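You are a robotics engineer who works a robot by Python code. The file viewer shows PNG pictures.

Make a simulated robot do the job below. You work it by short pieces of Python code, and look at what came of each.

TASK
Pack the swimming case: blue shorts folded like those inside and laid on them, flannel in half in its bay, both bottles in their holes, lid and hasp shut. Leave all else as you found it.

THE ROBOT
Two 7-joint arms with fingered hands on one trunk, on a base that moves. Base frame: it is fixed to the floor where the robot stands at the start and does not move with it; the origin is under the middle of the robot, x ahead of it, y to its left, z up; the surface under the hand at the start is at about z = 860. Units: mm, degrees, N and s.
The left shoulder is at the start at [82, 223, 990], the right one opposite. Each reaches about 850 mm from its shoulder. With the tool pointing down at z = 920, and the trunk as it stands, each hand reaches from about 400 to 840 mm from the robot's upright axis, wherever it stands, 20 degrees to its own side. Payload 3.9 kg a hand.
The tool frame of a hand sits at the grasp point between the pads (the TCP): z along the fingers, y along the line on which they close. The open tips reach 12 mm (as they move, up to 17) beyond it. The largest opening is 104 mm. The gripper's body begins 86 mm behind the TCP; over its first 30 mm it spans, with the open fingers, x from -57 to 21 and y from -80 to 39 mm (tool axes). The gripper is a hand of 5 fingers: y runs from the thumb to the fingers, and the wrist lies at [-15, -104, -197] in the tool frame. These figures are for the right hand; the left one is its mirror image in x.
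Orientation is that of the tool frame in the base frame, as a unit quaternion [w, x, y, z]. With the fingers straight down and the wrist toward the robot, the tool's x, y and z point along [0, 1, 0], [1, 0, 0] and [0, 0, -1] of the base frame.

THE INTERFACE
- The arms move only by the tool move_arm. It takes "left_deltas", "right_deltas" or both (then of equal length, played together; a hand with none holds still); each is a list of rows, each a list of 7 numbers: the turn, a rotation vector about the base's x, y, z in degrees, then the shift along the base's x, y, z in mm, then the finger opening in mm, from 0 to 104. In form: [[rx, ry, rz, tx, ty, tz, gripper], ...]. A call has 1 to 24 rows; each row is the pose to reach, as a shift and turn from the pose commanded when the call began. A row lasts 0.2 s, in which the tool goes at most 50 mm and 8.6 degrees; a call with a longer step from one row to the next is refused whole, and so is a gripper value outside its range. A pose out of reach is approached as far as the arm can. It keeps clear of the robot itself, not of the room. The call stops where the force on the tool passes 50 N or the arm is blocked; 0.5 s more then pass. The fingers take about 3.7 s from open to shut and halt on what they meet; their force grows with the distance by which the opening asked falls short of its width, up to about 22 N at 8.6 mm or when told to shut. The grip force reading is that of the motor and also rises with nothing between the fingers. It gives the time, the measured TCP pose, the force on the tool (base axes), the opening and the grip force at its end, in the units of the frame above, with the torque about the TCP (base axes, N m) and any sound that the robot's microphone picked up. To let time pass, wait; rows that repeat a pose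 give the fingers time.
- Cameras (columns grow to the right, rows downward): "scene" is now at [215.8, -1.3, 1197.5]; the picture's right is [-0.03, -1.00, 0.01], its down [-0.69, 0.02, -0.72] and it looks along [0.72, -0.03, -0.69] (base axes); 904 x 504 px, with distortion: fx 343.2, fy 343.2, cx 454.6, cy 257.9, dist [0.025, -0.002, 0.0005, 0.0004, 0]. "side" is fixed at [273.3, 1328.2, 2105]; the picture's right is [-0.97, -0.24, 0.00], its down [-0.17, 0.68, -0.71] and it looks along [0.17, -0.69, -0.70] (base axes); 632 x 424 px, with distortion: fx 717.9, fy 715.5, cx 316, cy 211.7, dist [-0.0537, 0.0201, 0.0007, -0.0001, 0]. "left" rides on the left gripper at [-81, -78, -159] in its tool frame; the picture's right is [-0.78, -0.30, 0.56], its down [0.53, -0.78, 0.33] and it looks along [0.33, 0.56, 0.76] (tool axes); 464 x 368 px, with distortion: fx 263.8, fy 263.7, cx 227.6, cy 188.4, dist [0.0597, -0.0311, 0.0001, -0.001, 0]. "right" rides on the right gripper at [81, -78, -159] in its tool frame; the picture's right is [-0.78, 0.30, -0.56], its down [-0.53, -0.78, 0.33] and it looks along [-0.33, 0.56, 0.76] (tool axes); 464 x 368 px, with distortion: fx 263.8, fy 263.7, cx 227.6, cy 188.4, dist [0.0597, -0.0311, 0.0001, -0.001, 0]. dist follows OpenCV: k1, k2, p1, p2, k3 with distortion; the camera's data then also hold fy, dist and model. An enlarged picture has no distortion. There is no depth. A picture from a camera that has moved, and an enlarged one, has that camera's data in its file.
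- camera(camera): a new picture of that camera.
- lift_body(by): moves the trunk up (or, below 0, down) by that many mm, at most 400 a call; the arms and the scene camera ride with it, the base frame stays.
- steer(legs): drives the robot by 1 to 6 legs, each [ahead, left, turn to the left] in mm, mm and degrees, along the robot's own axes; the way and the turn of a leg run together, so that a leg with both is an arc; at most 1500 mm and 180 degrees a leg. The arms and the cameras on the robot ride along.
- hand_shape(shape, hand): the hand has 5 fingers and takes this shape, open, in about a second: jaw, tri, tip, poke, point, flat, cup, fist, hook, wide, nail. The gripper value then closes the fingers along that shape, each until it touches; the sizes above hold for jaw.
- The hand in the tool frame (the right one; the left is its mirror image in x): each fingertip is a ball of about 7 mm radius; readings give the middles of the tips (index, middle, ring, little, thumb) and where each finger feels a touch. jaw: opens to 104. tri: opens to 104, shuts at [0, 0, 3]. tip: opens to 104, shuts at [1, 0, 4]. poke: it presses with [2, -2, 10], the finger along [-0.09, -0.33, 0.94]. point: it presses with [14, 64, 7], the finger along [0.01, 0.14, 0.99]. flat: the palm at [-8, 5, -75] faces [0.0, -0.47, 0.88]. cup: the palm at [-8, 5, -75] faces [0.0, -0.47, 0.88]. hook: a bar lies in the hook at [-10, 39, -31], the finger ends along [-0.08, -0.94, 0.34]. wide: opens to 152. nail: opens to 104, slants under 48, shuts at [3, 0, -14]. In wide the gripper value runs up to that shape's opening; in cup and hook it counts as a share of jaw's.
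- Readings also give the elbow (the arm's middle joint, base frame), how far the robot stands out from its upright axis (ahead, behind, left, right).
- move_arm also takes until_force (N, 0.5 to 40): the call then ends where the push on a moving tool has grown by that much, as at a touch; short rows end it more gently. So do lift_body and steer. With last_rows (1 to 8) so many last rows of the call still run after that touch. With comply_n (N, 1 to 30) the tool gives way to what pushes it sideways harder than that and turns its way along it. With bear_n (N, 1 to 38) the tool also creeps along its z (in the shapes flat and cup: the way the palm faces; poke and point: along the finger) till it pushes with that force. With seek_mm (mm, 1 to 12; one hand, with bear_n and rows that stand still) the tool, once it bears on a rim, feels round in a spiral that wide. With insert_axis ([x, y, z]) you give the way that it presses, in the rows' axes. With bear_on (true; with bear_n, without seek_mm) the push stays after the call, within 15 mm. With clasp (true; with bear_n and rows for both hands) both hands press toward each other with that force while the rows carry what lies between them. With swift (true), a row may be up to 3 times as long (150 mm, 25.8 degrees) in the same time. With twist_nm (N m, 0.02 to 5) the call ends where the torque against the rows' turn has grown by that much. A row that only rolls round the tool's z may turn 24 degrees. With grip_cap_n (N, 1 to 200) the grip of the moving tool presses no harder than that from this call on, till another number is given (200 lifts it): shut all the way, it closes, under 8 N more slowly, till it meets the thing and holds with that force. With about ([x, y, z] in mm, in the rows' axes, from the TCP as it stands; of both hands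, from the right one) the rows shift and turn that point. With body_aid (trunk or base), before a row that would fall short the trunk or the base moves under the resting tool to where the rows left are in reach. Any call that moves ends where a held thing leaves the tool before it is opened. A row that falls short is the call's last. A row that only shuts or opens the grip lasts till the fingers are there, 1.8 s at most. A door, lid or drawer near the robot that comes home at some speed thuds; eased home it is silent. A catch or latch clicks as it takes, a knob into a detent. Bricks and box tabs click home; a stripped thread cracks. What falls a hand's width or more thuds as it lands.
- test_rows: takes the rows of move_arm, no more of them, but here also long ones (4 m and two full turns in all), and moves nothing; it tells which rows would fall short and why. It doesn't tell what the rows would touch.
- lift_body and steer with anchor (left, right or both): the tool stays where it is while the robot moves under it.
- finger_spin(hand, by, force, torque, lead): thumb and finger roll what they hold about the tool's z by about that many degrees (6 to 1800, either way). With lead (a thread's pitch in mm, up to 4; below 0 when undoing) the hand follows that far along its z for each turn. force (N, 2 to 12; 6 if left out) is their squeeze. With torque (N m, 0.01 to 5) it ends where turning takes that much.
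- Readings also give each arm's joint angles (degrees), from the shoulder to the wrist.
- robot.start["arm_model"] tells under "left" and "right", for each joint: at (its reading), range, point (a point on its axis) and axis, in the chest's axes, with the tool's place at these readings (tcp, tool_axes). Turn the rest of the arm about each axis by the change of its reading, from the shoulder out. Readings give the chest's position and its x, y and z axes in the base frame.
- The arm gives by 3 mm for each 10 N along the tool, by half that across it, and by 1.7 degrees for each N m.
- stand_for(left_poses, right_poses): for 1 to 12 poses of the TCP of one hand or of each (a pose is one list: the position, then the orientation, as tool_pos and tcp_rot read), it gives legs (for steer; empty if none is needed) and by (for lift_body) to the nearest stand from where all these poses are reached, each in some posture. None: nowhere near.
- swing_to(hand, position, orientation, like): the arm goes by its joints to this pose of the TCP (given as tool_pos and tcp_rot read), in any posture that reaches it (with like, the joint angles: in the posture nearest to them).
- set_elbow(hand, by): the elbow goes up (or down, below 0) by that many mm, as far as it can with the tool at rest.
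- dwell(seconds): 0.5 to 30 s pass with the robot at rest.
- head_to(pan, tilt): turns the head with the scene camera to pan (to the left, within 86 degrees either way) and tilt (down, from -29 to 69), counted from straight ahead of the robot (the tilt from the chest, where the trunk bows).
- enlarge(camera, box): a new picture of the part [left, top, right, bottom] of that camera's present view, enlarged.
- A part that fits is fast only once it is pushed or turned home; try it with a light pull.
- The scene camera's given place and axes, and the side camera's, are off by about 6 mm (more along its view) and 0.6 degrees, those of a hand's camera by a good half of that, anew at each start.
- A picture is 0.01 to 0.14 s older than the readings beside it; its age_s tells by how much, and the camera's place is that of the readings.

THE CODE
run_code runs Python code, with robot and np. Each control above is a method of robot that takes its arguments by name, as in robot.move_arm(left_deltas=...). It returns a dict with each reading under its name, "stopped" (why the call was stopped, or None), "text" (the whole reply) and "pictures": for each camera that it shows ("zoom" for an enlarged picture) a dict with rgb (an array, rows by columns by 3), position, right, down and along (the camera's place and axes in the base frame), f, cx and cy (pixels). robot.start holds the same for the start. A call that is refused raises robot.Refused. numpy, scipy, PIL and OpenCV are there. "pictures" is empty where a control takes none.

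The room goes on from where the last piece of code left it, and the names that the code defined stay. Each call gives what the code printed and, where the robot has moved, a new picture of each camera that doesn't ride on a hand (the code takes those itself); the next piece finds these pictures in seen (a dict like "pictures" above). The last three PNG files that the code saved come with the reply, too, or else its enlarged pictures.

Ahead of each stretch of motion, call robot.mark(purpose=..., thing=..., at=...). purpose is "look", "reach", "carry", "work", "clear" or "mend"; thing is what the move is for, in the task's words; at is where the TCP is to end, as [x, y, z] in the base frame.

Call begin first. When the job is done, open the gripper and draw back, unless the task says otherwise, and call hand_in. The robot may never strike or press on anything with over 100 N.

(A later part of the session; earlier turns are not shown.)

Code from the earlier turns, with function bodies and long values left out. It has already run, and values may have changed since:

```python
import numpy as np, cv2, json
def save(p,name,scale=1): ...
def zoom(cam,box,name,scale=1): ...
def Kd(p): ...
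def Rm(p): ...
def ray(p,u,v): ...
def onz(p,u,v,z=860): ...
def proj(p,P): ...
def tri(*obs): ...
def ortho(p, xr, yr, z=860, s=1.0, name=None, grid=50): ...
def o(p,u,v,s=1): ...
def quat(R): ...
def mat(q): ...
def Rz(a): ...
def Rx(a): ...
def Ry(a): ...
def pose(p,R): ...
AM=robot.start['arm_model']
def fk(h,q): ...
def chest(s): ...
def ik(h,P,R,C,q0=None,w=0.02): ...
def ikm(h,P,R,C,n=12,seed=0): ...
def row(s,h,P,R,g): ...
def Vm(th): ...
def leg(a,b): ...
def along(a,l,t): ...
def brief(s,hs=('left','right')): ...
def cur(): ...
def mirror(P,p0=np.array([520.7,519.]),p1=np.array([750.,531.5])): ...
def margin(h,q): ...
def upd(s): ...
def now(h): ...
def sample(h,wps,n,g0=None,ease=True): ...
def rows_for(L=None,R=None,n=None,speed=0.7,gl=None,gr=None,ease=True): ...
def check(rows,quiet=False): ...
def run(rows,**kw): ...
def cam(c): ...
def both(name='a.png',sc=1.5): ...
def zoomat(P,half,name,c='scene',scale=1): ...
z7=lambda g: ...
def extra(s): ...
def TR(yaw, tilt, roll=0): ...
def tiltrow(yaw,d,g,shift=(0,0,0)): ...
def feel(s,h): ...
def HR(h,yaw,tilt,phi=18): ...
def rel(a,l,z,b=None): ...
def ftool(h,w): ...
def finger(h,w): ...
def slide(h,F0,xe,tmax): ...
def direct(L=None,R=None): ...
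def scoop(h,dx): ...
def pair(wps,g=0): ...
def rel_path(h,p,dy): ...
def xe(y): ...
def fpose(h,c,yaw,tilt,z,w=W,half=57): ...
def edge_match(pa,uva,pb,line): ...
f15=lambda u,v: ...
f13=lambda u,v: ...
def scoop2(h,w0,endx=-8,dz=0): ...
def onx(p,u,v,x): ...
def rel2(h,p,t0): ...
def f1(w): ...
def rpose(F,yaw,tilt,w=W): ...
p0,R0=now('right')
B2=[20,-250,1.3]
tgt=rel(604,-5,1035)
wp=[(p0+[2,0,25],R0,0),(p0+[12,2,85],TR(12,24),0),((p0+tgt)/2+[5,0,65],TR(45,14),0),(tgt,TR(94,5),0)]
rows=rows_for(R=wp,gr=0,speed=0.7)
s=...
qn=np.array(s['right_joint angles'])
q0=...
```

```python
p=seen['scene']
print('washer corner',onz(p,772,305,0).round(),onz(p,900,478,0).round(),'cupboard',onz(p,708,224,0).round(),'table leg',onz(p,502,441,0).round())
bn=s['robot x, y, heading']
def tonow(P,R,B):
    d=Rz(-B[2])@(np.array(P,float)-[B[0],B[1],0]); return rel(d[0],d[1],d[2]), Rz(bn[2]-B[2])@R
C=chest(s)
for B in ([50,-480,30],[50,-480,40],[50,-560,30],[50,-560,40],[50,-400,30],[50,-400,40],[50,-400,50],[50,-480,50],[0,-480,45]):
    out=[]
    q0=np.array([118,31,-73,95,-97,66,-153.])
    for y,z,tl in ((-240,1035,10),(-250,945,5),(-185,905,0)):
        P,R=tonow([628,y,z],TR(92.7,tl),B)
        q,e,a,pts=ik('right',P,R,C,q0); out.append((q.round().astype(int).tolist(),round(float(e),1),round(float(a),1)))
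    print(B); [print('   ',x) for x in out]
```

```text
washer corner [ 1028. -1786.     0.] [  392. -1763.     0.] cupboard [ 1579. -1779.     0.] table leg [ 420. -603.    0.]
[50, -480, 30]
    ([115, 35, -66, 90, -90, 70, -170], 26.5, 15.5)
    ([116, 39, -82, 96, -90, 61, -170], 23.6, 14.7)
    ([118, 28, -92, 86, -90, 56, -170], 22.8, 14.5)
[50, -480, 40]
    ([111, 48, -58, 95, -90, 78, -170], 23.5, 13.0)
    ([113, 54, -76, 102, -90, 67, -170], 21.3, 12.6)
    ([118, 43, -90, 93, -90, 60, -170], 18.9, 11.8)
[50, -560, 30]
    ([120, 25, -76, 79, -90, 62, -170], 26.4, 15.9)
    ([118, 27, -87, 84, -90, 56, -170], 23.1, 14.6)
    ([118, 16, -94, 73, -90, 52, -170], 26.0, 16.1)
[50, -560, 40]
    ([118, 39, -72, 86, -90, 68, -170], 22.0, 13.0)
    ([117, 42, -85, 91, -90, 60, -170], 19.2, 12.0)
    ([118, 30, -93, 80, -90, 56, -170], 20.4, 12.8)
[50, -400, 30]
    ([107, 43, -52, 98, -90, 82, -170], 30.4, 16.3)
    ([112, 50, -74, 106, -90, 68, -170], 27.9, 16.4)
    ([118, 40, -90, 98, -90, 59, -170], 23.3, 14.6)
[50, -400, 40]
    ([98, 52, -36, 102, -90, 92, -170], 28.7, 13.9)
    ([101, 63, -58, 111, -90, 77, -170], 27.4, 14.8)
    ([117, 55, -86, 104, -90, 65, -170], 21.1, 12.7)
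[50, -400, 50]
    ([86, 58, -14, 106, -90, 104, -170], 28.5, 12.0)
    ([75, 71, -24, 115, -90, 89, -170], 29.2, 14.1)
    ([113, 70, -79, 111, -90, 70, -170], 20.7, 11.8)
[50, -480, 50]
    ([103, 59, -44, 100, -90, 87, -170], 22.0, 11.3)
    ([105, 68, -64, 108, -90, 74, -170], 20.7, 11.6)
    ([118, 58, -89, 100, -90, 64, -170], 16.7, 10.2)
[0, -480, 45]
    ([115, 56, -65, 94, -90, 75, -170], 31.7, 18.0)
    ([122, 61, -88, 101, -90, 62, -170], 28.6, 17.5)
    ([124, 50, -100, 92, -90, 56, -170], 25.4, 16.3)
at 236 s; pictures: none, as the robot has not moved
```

```python
for B in ([20,-80,0],[20,-40,0],[30,0,0],[30,-40,-10],[30,0,-12],[30,-80,-15]):
    print(B)
    q0=np.array([140,10,-120,70,-65,95,-50.])
    for y,z,tl in ((-180,1035,10),(-170,945,5),(-235,905,0),(-185,895,20)):
        P,R=tonow([628,y,z],TR(-87.3,tl),B)
        q,e,a,pts=ik('right',P,R,C,q0); print('   ',y,z,tl,q.round().astype(int).tolist(),round(float(e),1),round(float(a),1),'elbow',(pts[3]-P).round())
    q0=np.array([115,25,-80,90,-110,80,-110.])
    for nm,P in (('sh',[723,-409,940]),('sun',[722,-488,940]),('h1',[467,-180,945]),('h2',[472,-250,945])):
        P,R=tonow(P,TR(0,0),B)
        q,e,a,pts=ik('right',P,R,C,q0); print('   ',nm,q.round().astype(int).tolist(),round(float(e),1),round(float(a),1))
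```

```text
[20, -80, 0]
    -180 1035 10 [146, -15, -145, 40, -60, 113, -69] 0.2 0.1 elbow [-275.  -40.  150.]
    -170 945 5 [138, -6, -128, 54, -71, 110, -52] 0.0 0.0 elbow [-241.  -93.  213.]
    -235 905 0 [138, 7, -130, 69, -72, 101, -48] 0.0 0.0 elbow [-240. -102.  257.]
    -185 895 20 [132, -12, -136, 55, -77, 112, -48] 0.0 0.0 elbow [-233.  -47.  231.]
    sh [114, 44, -79, 67, -105, 75, -158] 0.0 0.0
    sun [116, 48, -81, 58, -99, 72, -170] 0.0 0.0
    h1 [124, 39, -78, 127, -100, 99, -94] 0.0 0.0
    h2 [122, 53, -76, 130, -100, 96, -105] 0.0 0.0
[20, -40, 0]
    -180 1035 10 [147, -6, -137, 49, -69, 113, -66] 0.0 0.0 elbow [-270.  -46.  162.]
    -170 945 5 [140, 0, -130, 61, -72, 107, -52] 0.0 0.0 elbow [-245.  -88.  225.]
    -235 905 0 [140, 12, -131, 73, -74, 99, -50] 0.0 0.0 elbow [-247.  -93.  262.]
    -185 895 20 [135, -6, -137, 63, -78, 109, -47] 0.0 0.0 elbow [-234.  -40.  246.]
    sh [114, 46, -78, 63, -103, 74, -164] 0.0 0.0
    sun [125, 51, -99, 58, -90, 65, -170] 6.3 3.3
    h1 [123, 47, -77, 129, -100, 97, -100] 0.0 0.0
    h2 [122, 60, -75, 130, -99, 94, -112] 0.0 0.0
[30, 0, 0]
    -180 1035 10 [148, 2, -132, 59, -74, 113, -63] 0.0 0.0 elbow [-265.  -54.  173.]
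    -170 945 5 [143, 6, -131, 69, -73, 105, -51] 0.0 0.0 elbow [-244.  -86.  238.]
    -235 905 0 [142, 18, -133, 78, -76, 97, -50] 0.0 0.0 elbow [-251.  -87.  268.]
    -185 895 20 [138, 0, -138, 72, -79, 106, -45] 0.0 0.0 elbow [-230.  -35.  263.]
    sh [114, 50, -77, 61, -102, 74, -169] 0.0 0.0
    sun [127, 55, -103, 60, -90, 63, -170] 11.6 6.3
    h1 [123, 55, -75, 132, -98, 96, -105] 0.0 0.0
    h2 [121, 69, -74, 131, -97, 93, -119] 0.0 0.0
[30, -40, -10]
    -180 1035 10 [142, -21, -137, 32, -67, 113, -75] 1.3 0.5 elbow [-278.  -72.  128.]
    -170 945 5 [136, -15, -127, 47, -72, 108, -59] 0.0 0.0 elbow [-249. -112.  201.]
    -235 905 0 [136, -2, -127, 61, -74, 99, -55] 0.0 0.0 elbow [-248. -121.  247.]
    -185 895 20 [131, -20, -135, 49, -79, 109, -55] 0.0 0.0 elbow [-249.  -70.  219.]
    sh [114, 30, -77, 52, -103, 73, -167] 0.0 0.0
    sun [121, 36, -95, 51, -90, 63, -170] 9.4 4.7
    h1 [123, 35, -78, 123, -101, 93, -102] 0.0 0.0
    h2 [121, 47, -76, 124, -101, 91, -113] 0.0 0.0
[30, 0, -12]
    -180 1035 10 [141, -17, -130, 35, -76, 113, -76] 0.0 0.0 elbow [-278.  -74.  129.]
    -170 945 5 [137, -12, -127, 50, -74, 106, -61] 0.0 0.0 elbow [-256. -111.  206.]
    -235 905 0 [136, 0, -128, 61, -75, 97, -59] 0.0 0.0 elbow [-258. -116.  246.]
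    -185 895 20 [132, -17, -135, 53, -80, 106, -55] 0.0 0.0 elbow [-255.  -69.  227.]
    sh [120, 30, -92, 49, -90, 65, -170] 4.7 2.3
    sun [121, 36, -97, 50, -90, 59, -170] 17.4 8.7
    h1 [121, 39, -77, 123, -101, 91, -108] 0.0 0.0
    h2 [119, 51, -76, 123, -100, 88, -120] 0.0 0.0
[30, -80, -15]
    -180 1035 10 [141, -21, -114, 38, -84, 113, -67] 20.4 7.6 elbow [-265. -159.  126.]
    -170 945 5 [130, -21, -108, 40, -90, 113, -59] 10.7 3.9 elbow [-235. -166.  167.]
    -235 905 0 [133, -15, -125, 47, -72, 102, -60] 0.0 0.0 elbow [-246. -138.  223.]
    -185 895 20 [126, -21, -114, 49, -97, 113, -53] 16.8 6.8 elbow [-230. -152.  196.]
    sh [114, 18, -77, 48, -103, 72, -165] 0.0 0.0
    sun [119, 25, -92, 46, -90, 64, -170] 6.7 3.2
    h1 [123, 21, -79, 117, -103, 92, -99] 0.0 0.0
    h2 [121, 33, -78, 120, -102, 90, -109] 0.0 0.0
at 236 s; pictures: none, as the robot has not moved
```

```python
p0,R0=now('right')
B2=[25,-30,0]
tgt,Rt=tonow([620,-190,1030],TR(-87.3,5),B2); print(tgt)
wp=[(p0+[2,0,25],R0,0),(p0+[10,-12,85],TR(-6,24),0),((p0+tgt)/2+[5,0,62],TR(-40,12),0),(tgt,Rt,0)]
rows=rows_for(R=wp,gr=0,speed=0.7)
print(len(rows['right_deltas']))
robot.mark(purpose='carry',thing='flannel',at=[float(x) for x in tgt])
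if check(rows):
    s=run(rows); feel(s,'right')
    Zs=zoomat(tgt-[0,0,30],70,'a.png',c='side',scale=1.5)
    Z=zoomat(tgt-[0,0,30],160,'b.png')
    Ra=cam('right'); save(Ra,'c.png',2)
```

```text
[ 419.50561489 -611.44336895 1030.        ]
17
TEST: every row is in reach
right fingertips at the last pose, as now bent (base frame): [[428.0, -626.0, 1027.0], [410.0, -625.0, 1028.0], [393.0, -622.0, 1031.0], [379.0, -625.0, 1043.0], [420.0, -609.0, 1030.0]]
t 241.0 stopped None base [-182.6, -480.7, 2.8] chest [-134.7, -474.9, 999.8]
  right [420.6, -611.6, 1029.7] [0.045, 0.998, 0.049, 0.005] F [-0.5, -0.2, 0.1] w 6.3 g 22.5 q [146.2, 4.8, -124.5, 59.5, -75.8, 115.1, -59.4]
   tilt 5.2 T [0.04, -0.06, 0.08] Ttool [ 0.03  0.07 -0.07] meanF None touch None 
   tips [[8.3, 12.4, 4.3], [-11.6, 11.8, 3.8], [-26.5, 7.4, -1.0], [-42.4, 7.4, -12.5], [-2.1, -1.4, 0.6]]
at 245 s; pictures: scene, side, a.png, b.png, c.png
```

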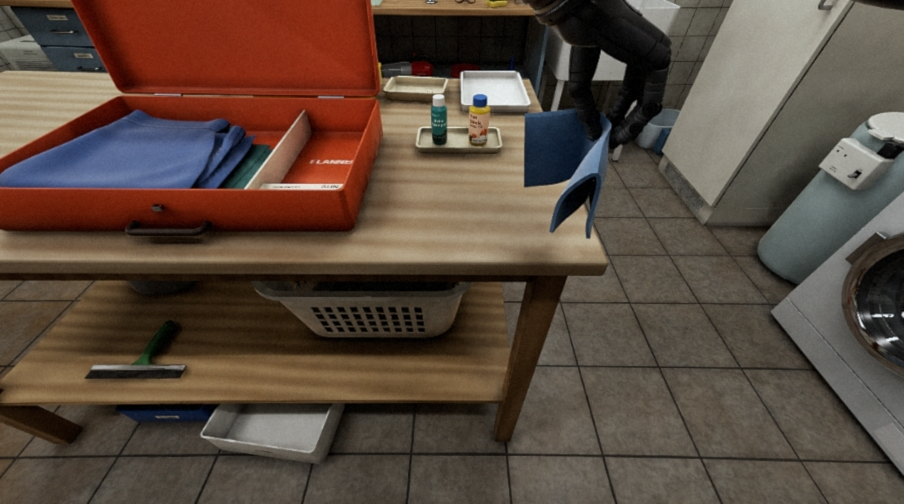

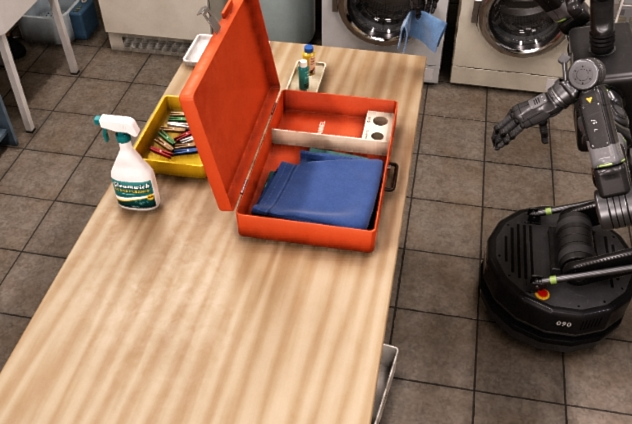

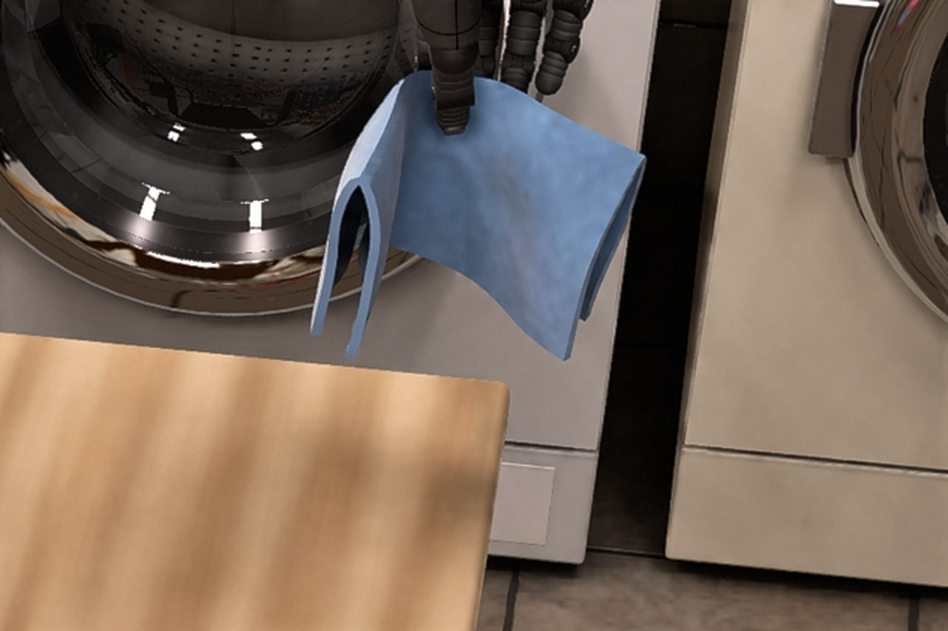

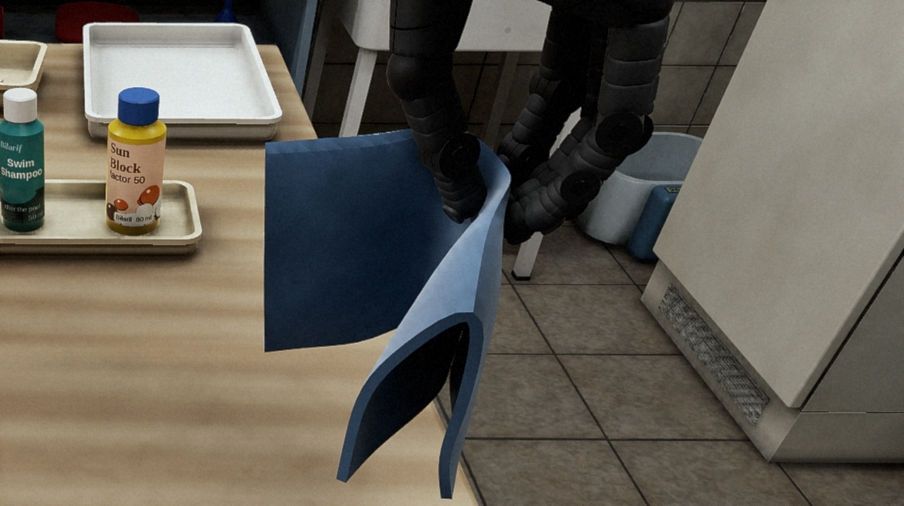

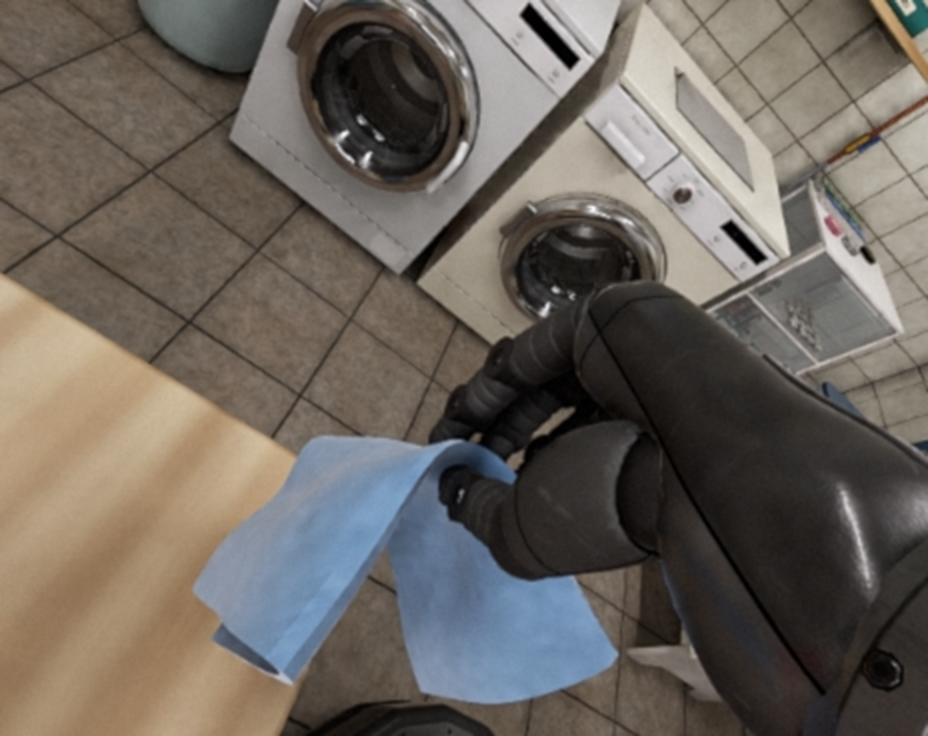

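```python
p0,R0=now('right')
pts={'far top':[(Z,266,143),o(Zs,360,178,1.5)],'far bot in':[(Z,265,351),o(Zs,352,357,1.5)],
'near top':[(Z,462,313),o(Zs,645,155,1.5),o(Ra,617,655,2)],'near bot in':[(Z,342,482),o(Zs,568,358,1.5)],'near bot out':[(Z,447,497),o(Zs,585,320,1.5)],
'apex':[(Z,500,160),o(Zs,430,72,1.5),o(Ra,462,441,2)],'thumb':[(Z,462,207),o(Zs,452,120,1.5)]}
for k,v in pts.items():
    X,e=tri(*v); print(k,(X-p0).round(),e)
print((np.array(s['right_fingertips'])@R0.T).round())
```

```text
far top [41. 77.  3.] [6.3, 6.3]
far bot in [ 37.  63. -95.] [7.7, 7.7]
near top [-82.  23.   2.] [9.8, 9.2, 5.3]
near bot in [-58.  39. -96.] [8.4, 8.4]
near bot out [ -61.   -5. -102.] [7.5, 7.5]
apex [15. -9. 11.] [7.4, 12.0, 8.1]
thumb [11. -2. -9.] [6.8, 6.8]
[[ 10. -12.  -3.]
 [-10. -13.  -3.]
 [-26. -10.   2.]
 [-42. -10.  13.]
 [ -2.   1.  -1.]]
at 245 s; pictures: none, as the robot has not moved
```

```python
tgt,Rt=tonow([625,-205,1035],TR(-87.3,-45),B2)
rows=rows_for(R=[(tgt,Rt,0)],gr=0,speed=0.75)
robot.mark(purpose='carry',thing='flannel',at=[float(x) for x in tgt])
if check(rows):
    s=run(rows,grip_cap_n=6); feel(s,'right')
    Zs=zoomat(tgt-[0,0,20],70,'a.png',c='side',scale=1.5)
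    Z=zoomat(tgt-[0,-30,20],160,'b.png')
    Ra=cam('right'); save(Ra,'c.png',2)
```

```text
TEST: every row is in reach
right fingertips at the last pose, as now bent (base frame): [[433.0, -631.0, 1024.0], [414.0, -633.0, 1024.0], [398.0, -634.0, 1031.0], [383.0, -644.0, 1038.0], [422.0, -625.0, 1037.0]]
t 248.5 stopped None base [-182.5, -480.7, 2.8] chest [-134.9, -475.9, 1000.4]
  right [424.5, -626.1, 1035.3] [-0.386, 0.921, 0.043, -0.019] F [0.8, -1.8, -0.1] w 3.0 g 6.3 q [141.0, 29.9, -109.3, 60.6, -54.9, 101.5, -61.8]
   tilt -45.5 T [0.23, 0.14, 0.01] Ttool [ 0.24 -0.09  0.08] meanF None touch None 
   tips [[6.2, 11.4, 4.6], [-10.8, 10.9, 4.9], [-26.9, 9.1, -0.5], [-42.4, 7.4, -12.5], [-0.2, -6.2, 2.3]]
at 253 s; pictures: scene, side, a.png, b.png, c.png
```

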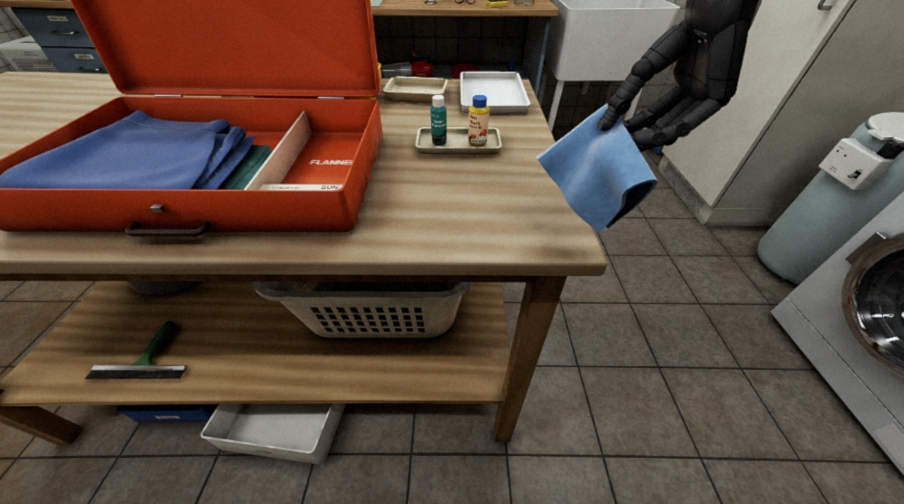

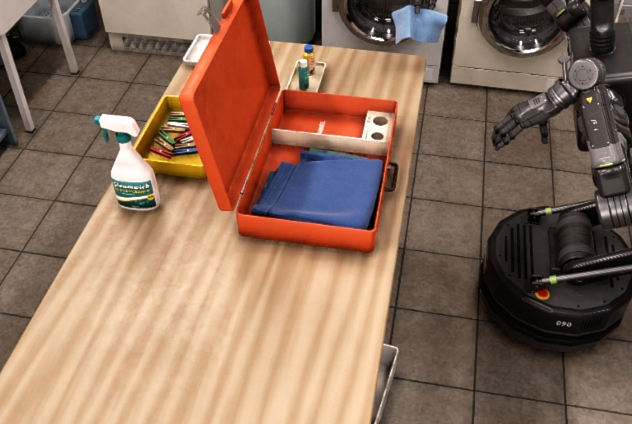

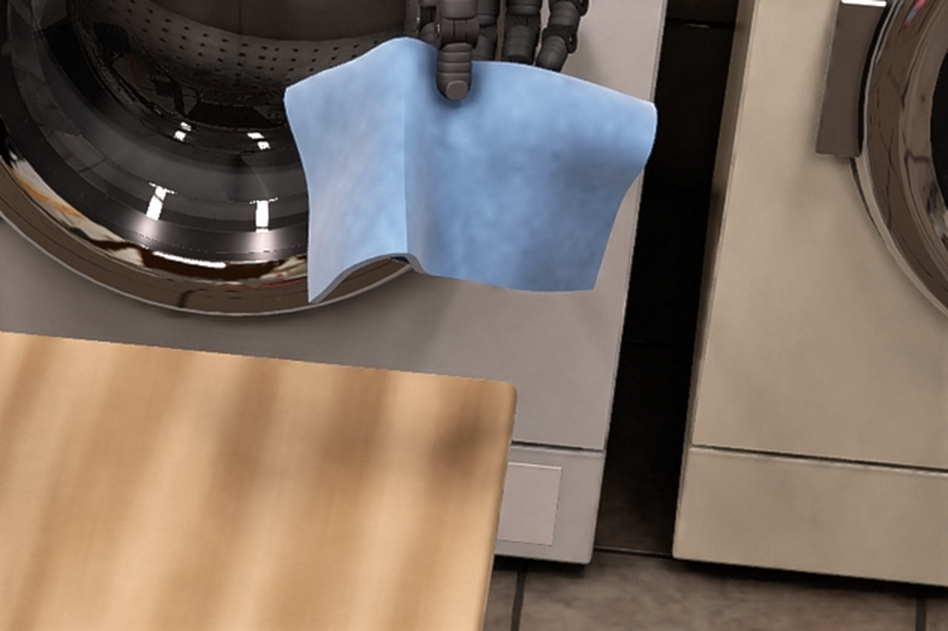

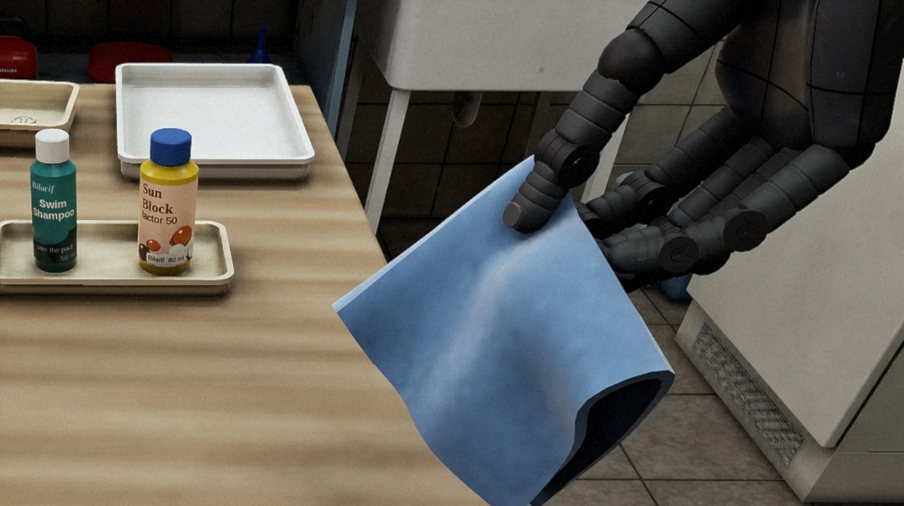

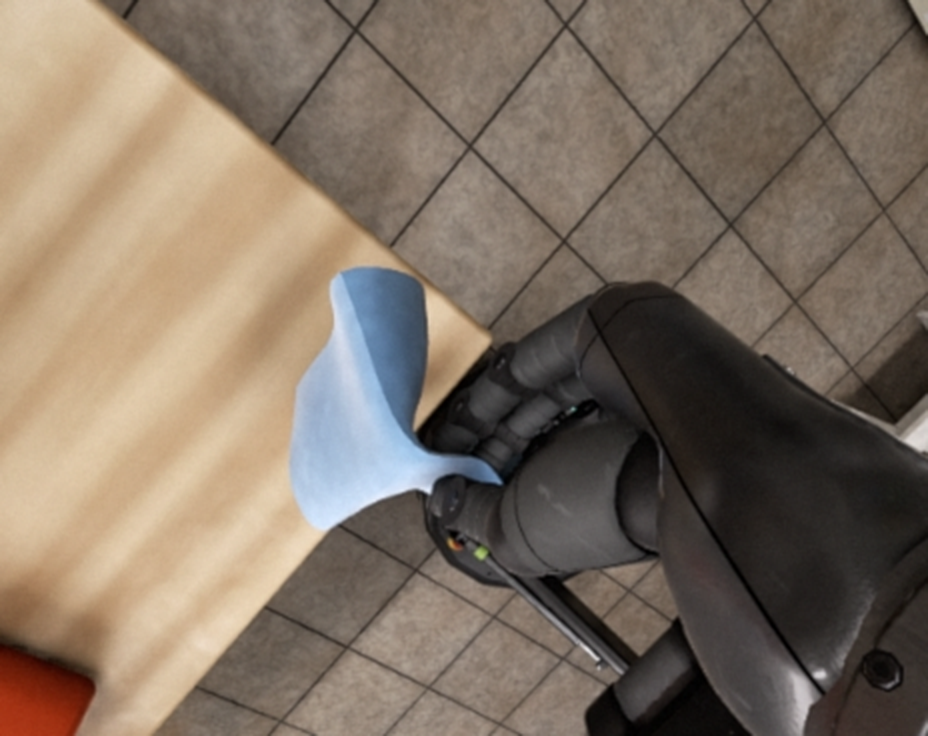

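```python
p0,R0=now('right')
Z2=zoomat(p0+[-30,30,-40],160,'b.png')
bias=tri((Z,522,210),o(Zs,455,85,1.5))[0]-(p0+R0@np.array(s['right_fingertips'][4])); print('bias',bias)
pts={'ridge bot':[(Z,333,307),o(Zs,405,254,1.5)],'near top':[(Z,672,373),o(Zs,655,106,1.5)]}
for k,v in pts.items():
    X,e=tri(*v); print(k,(X-p0-bias).round(),e)
for k,v in {'ridge bot':[o(Ra,320,528,2),o(Zs,405,254,1.5)],'far top':[o(Ra,342,272,2),o(Zs,286,92,1.5)],'far bot':[o(Ra,292,400,2),o(Zs,310,302,1.5)],'far bot2':[o(Ra,422,278,2),o(Zs,310,302,1.5)],'far top2':[o(Ra,422,278,2),o(Zs,286,92,1.5)]}.items():
    X,e=tri(*v); print(k,(X-p0).round(),e)
Zr=zoom('right',[110,110,290,253+30],'a.png',1.5)
```

```text
bias [12.55640549 -2.34217402 -4.10863287]
ridge bot [  6.  73. -45.] [6.3, 6.3]
near top [-88. -30. -16.] [6.6, 6.6]
ridge bot [ 15.  67. -42.] [6.7, 6.7]
far top [ 82. -27. -24.] [9.0, 9.0]
far bot [ 56.  44. -86.] [8.4, 8.4]
far bot2 [  52.  -38. -131.] [21.4, 21.4]
far top2 [ 72. -41. -26.] [21.3, 21.3]
at 256 s; pictures: b.png, a.png
```

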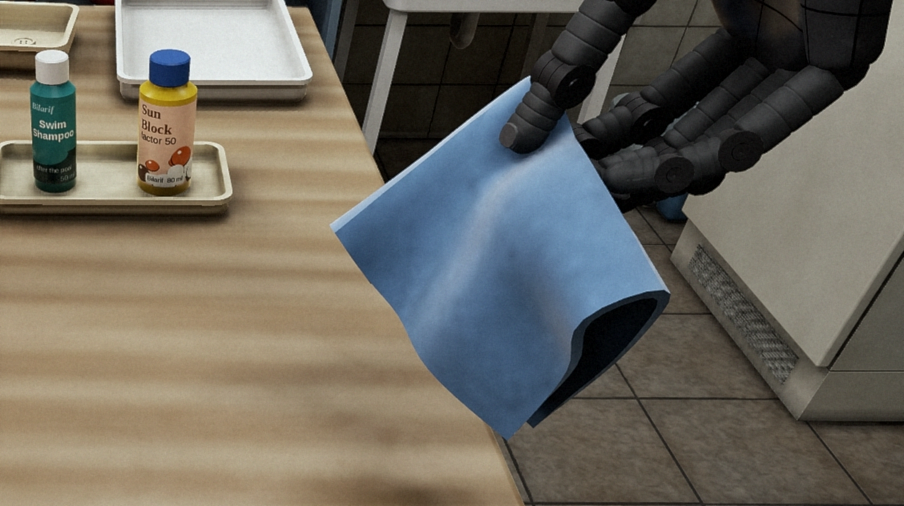

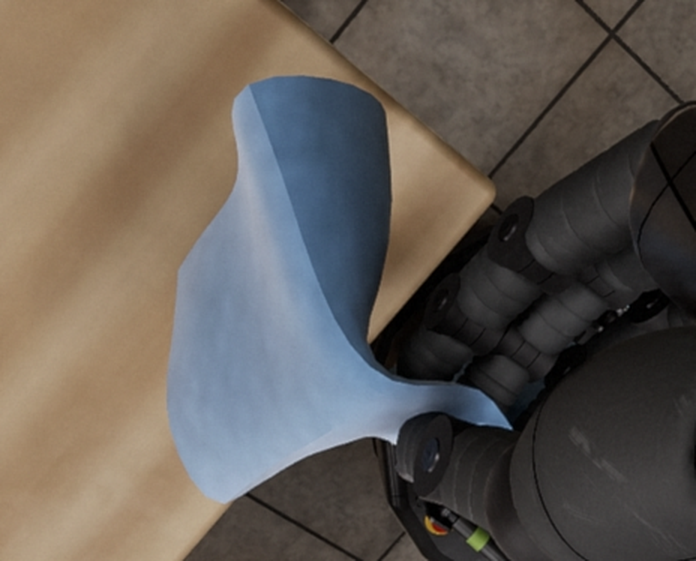

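```python
robot.mark(purpose='carry',thing='flannel',at=[625,-205,1035])
lg=leg(s['robot x, y, heading'],B2); print(lg)
s=upd(robot.steer(legs=[lg])); brief(s,['right']); feel(s,'right')
p0,R0=now('right')
Z=zoomat([620,-210,930],200,'a.png')
Zs=zoomat([620,-210,930],90,'b.png',c='side',scale=1.5)
Ra=cam('right'); save(Ra,'c.png',2)
```

```text
[218.47138090221412, 445.54011811940217, -2.8]
t 260.0 stopped None base [31.6, -30.9, -0.5] chest [75.8, -29.4, 1000.4]
  right [626.8, -207.9, 1035.4] [-0.384, 0.923, 0.019, -0.011] F [1.0, -2.1, -0.2] w 3.0 g 6.0 q [141.0, 29.6, -109.3, 60.3, -54.9, 101.8, -61.8]
   tilt -45.2 T [0.28, 0.16, 0.03] Ttool [ 0.29 -0.13  0.08] meanF None touch None 
   tips [[6.2, 11.4, 4.6], [-10.8, 10.9, 4.9], [-26.9, 9.1, -0.5], [-43.2, 7.2, -12.1], [-1.7, -5.8, 2.7]]
at 264 s; pictures: scene, side, a.png, b.png, c.png
```

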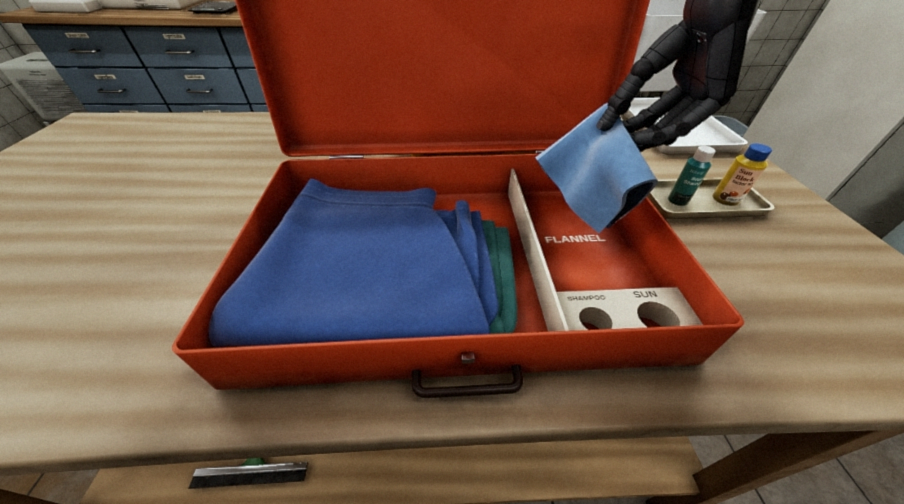

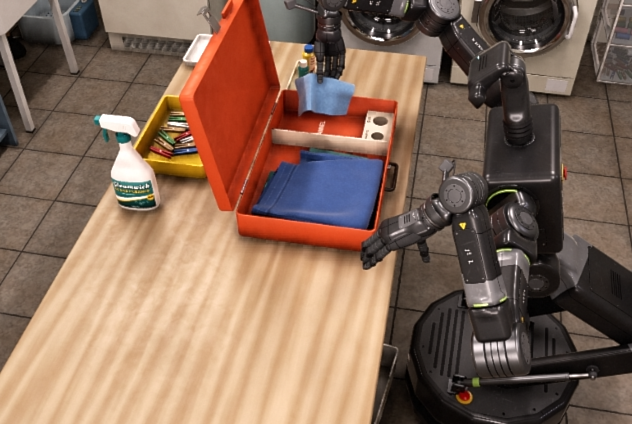

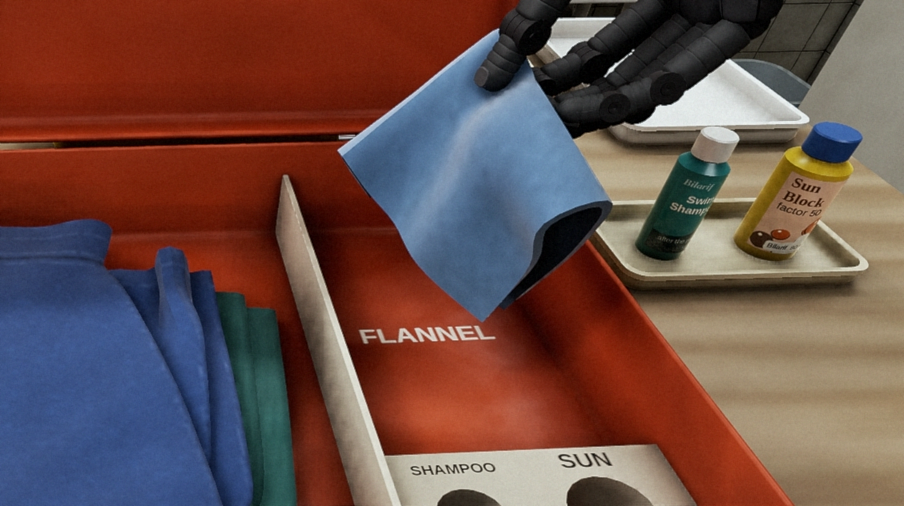

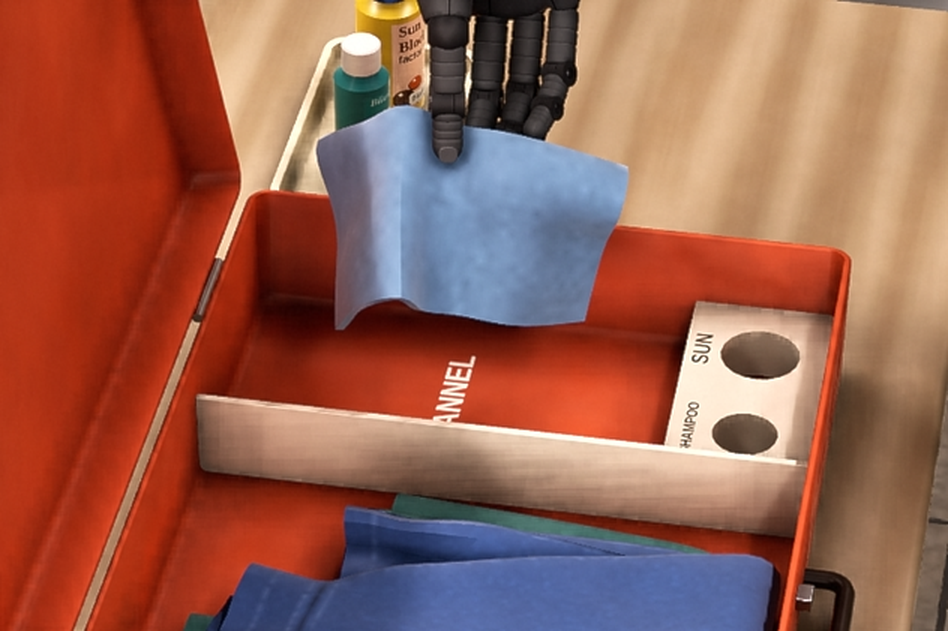

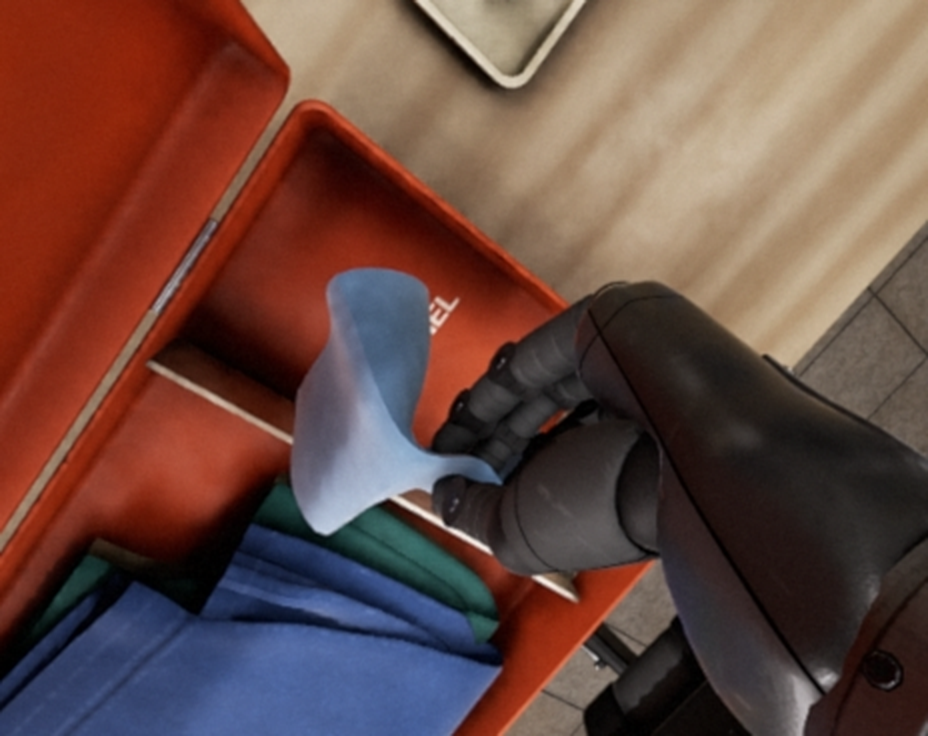

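```python
P=seen['scene']
print('div far',tri(o(Ra,150,364,2),(Z,287,176)), tri(o(Ra,150,364,2),(Z,287,176),o(Zs,199,395,1.5)))
print('div hand',[onz(*o(Ra,u,v,2),911).round() for u,v in ((150,364),(290,439),(480,545),(575,598))])
print('div scene',[onz(Z,u,v,911).round() for u,v in ((287,176),(340,335),(400,504))])
print('rim hand',[onz(*o(Ra,u,v,2),933).round() for u,v in ((305,100),(330,105),(450,202),(567,303),(30,530),(225,225))])
print('rim scene',[onz(Z,u,v,933).round() for u,v in ((600,255),(700,385),(793,504))],[onz(P,u,v,933).round() for u,v in ((743,322),(173,348),(283,161))])
print('rack',[onz(Z,u,v,893).round() for u,v in ((385,456),(656,445),(700,504))])
print('holes',[onz(P,u,v,893).round() for u,v in ((580,315),(611,322),(594,307),(637,310),(680,320),(652,302))])
Zh=zoomat([480,-215,893],80,'a.png')
```

```text
div far (array([ 738.8, -128.2,  911.2]), [1.3, 1.3]) (array([ 743.1, -129.2,  913. ]), [5.0, 3.4, 7.1])
div hand [array([ 738., -129.,  911.]), array([ 657., -134.,  911.]), array([ 513., -140.,  911.]), array([ 424., -145.,  911.])]
div scene [array([ 741., -127.,  911.]), array([ 571., -135.,  911.]), array([ 457., -142.,  911.])]
rim hand [array([ 749., -282.,  933.]), array([ 740., -287.,  933.]), array([ 673., -291.,  933.]), array([ 590., -293.,  933.]), array([734., -31., 933.]), array([ 746., -216.,  933.])]
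rim scene [array([ 615., -288.,  933.]), array([ 509., -293.,  933.]), array([ 440., -296.,  933.])] [array([ 431., -294.,  933.]), array([406., 209., 933.]), array([726., 228., 933.])]
rack [array([ 499., -148.,  893.]), array([ 506., -288.,  893.]), array([ 469., -292.,  893.])]
holes [array([ 467., -167.,  893.]), array([ 458., -197.,  893.]), array([ 478., -185.,  893.]), array([ 474., -230.,  893.]), array([ 461., -270.,  893.]), array([ 485., -251.,  893.])]
at 267 s; pictures: a.png
```

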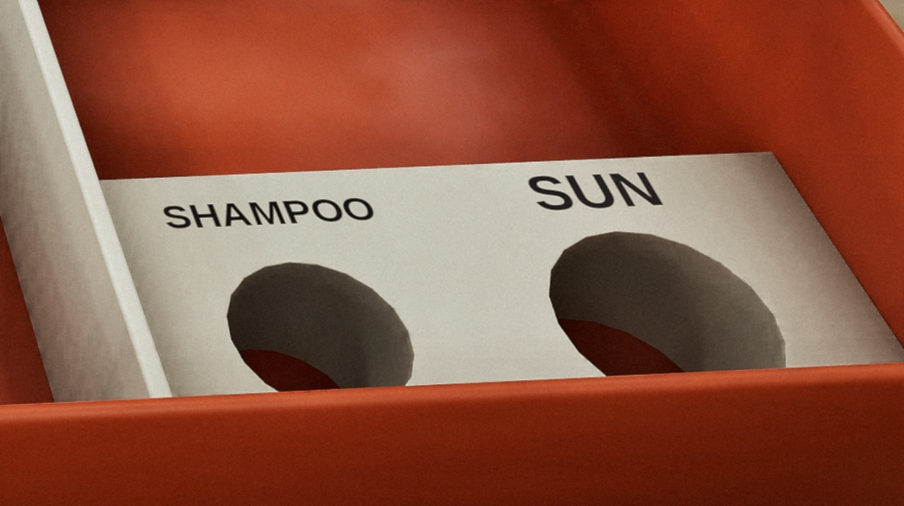

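```python
wp=[([646,-217,978],TR(-87.3,-45),0),([648,-218,953],TR(-87.3,-44),0),([637,-216,932],TR(-87.3,-38),0),([627,-213,912],TR(-87.3,-30),0)]
rows=rows_for(R=wp,gr=0,n=12)
robot.mark(purpose='carry',thing='flannel',at=[627,-213,912])
if check(rows):
    s=run(rows); feel(s,'right')
    Z=zoomat([620,-210,900],130,'a.png')
    Zs=zoomat([620,-210,910],70,'b.png',c='side',scale=1.5)
    Ra=cam('right'); save(Ra,'c.png',2)
```

```text
TEST: every row is in reach
right fingertips at the last pose, as now bent (base frame): [[633.0, -221.0, 903.0], [616.0, -221.0, 902.0], [600.0, -223.0, 907.0], [584.0, -228.0, 919.0], [624.0, -208.0, 913.0]]
t 270.3 stopped None base [31.7, -30.9, -0.5] chest [76.0, -29.7, 999.8]
  right [627.0, -213.6, 912.0] [-0.259, 0.966, 0.023, -0.005] F [0.5, -1.8, 0.4] w 3.0 g 5.9 q [136.6, 29.7, -116.9, 76.5, -66.9, 91.8, -53.3]
   tilt -30.0 T [0.26, 0.09, 0.0] Ttool [ 0.26 -0.07  0.04] meanF None touch None 
   tips [[5.8, 12.4, 4.5], [-10.8, 10.9, 4.9], [-26.9, 9.1, -0.5], [-43.2, 7.2, -12.1], [-2.0, -4.8, 2.4]]
at 274 s; pictures: scene, side, a.png, b.png, c.png
```

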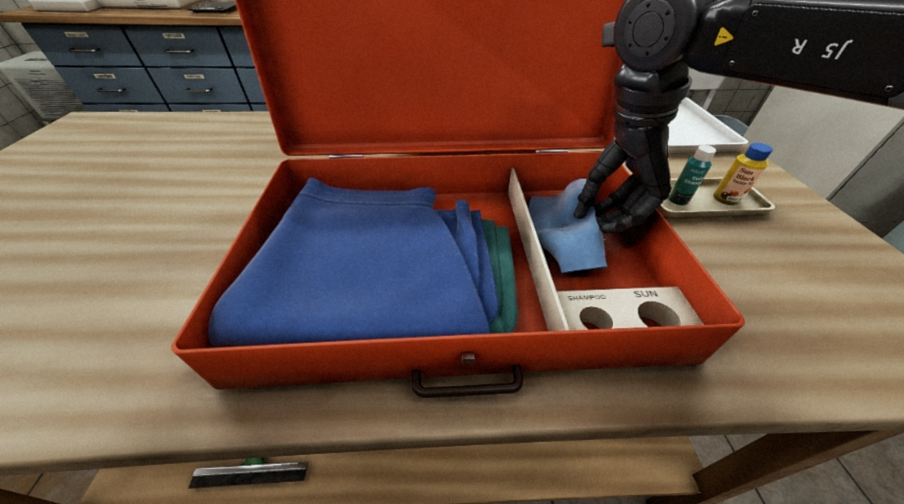

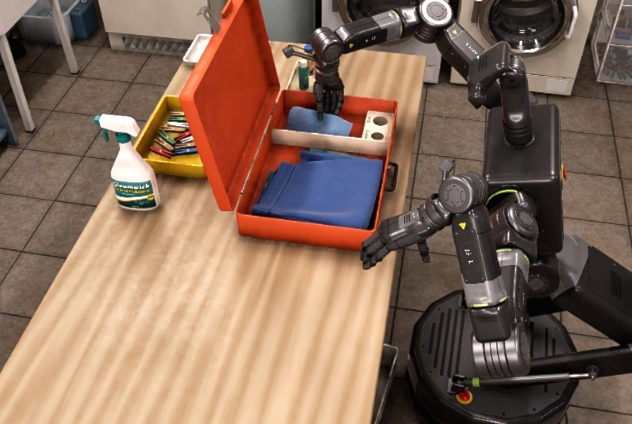

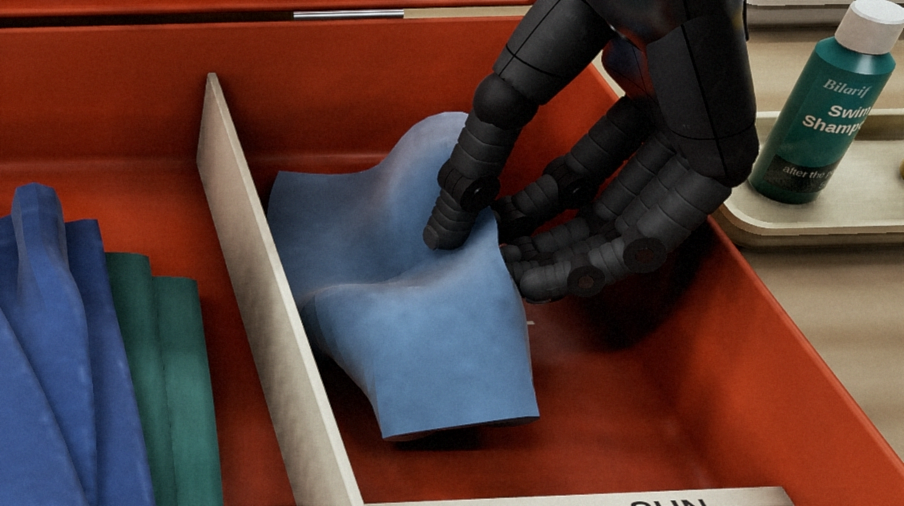

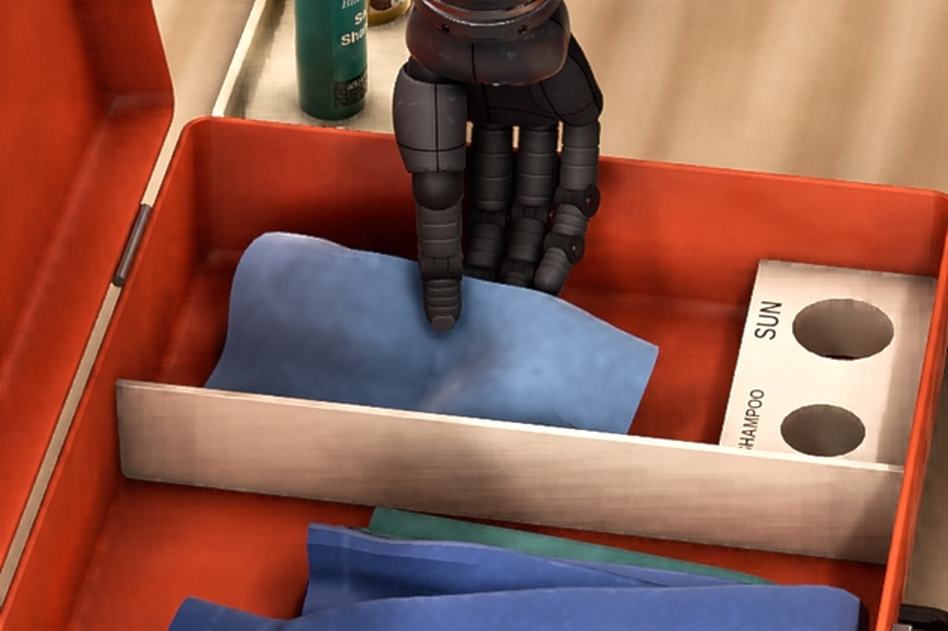

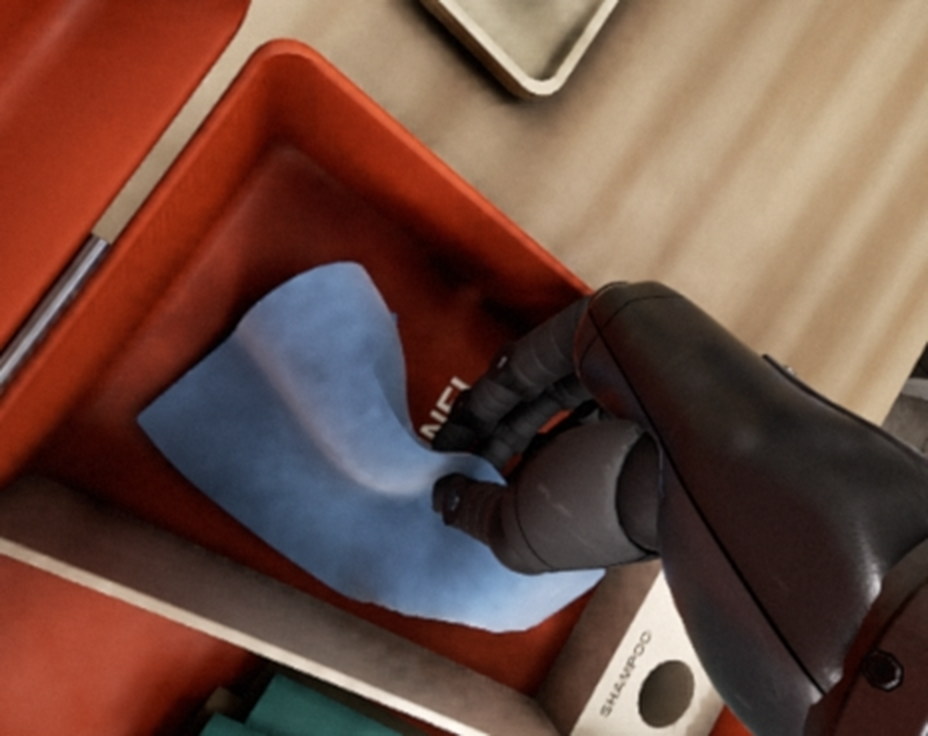

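```python
Zr=zoom('right',[50,100,330,322],'a.png',2.5)
Z=zoomat([600,-195,880],65,'b.png',scale=1.3)
Zs=zoomat([620,-210,890],45,'c.png',c='side',scale=1.5)
p0,R0=now('right')
for z in (866,875,885): print(z,[onz(*o(Ra,u,v,2),z).round() for u,v in ((138,417),(238,325),(396,315),(350,600),(510,632),(603,572))])
```

```text
866 [array([ 724., -166.,  866.]), array([ 716., -214.,  866.]), array([ 670., -255.,  866.]), array([ 612., -144.,  866.]), array([ 533., -166.,  866.]), array([ 504., -216.,  866.])]
875 [array([ 723., -169.,  875.]), array([ 716., -215.,  875.]), array([ 671., -254.,  875.]), array([ 616., -147.,  875.]), array([ 540., -169.,  875.]), array([ 513., -216.,  875.])]
885 [array([ 722., -171.,  885.]), array([ 716., -215.,  885.]), array([ 673., -252.,  885.]), array([ 621., -151.,  885.]), array([ 548., -171.,  885.]), array([ 522., -216.,  885.])]
at 279 s; pictures: a.png, b.png, c.png
```

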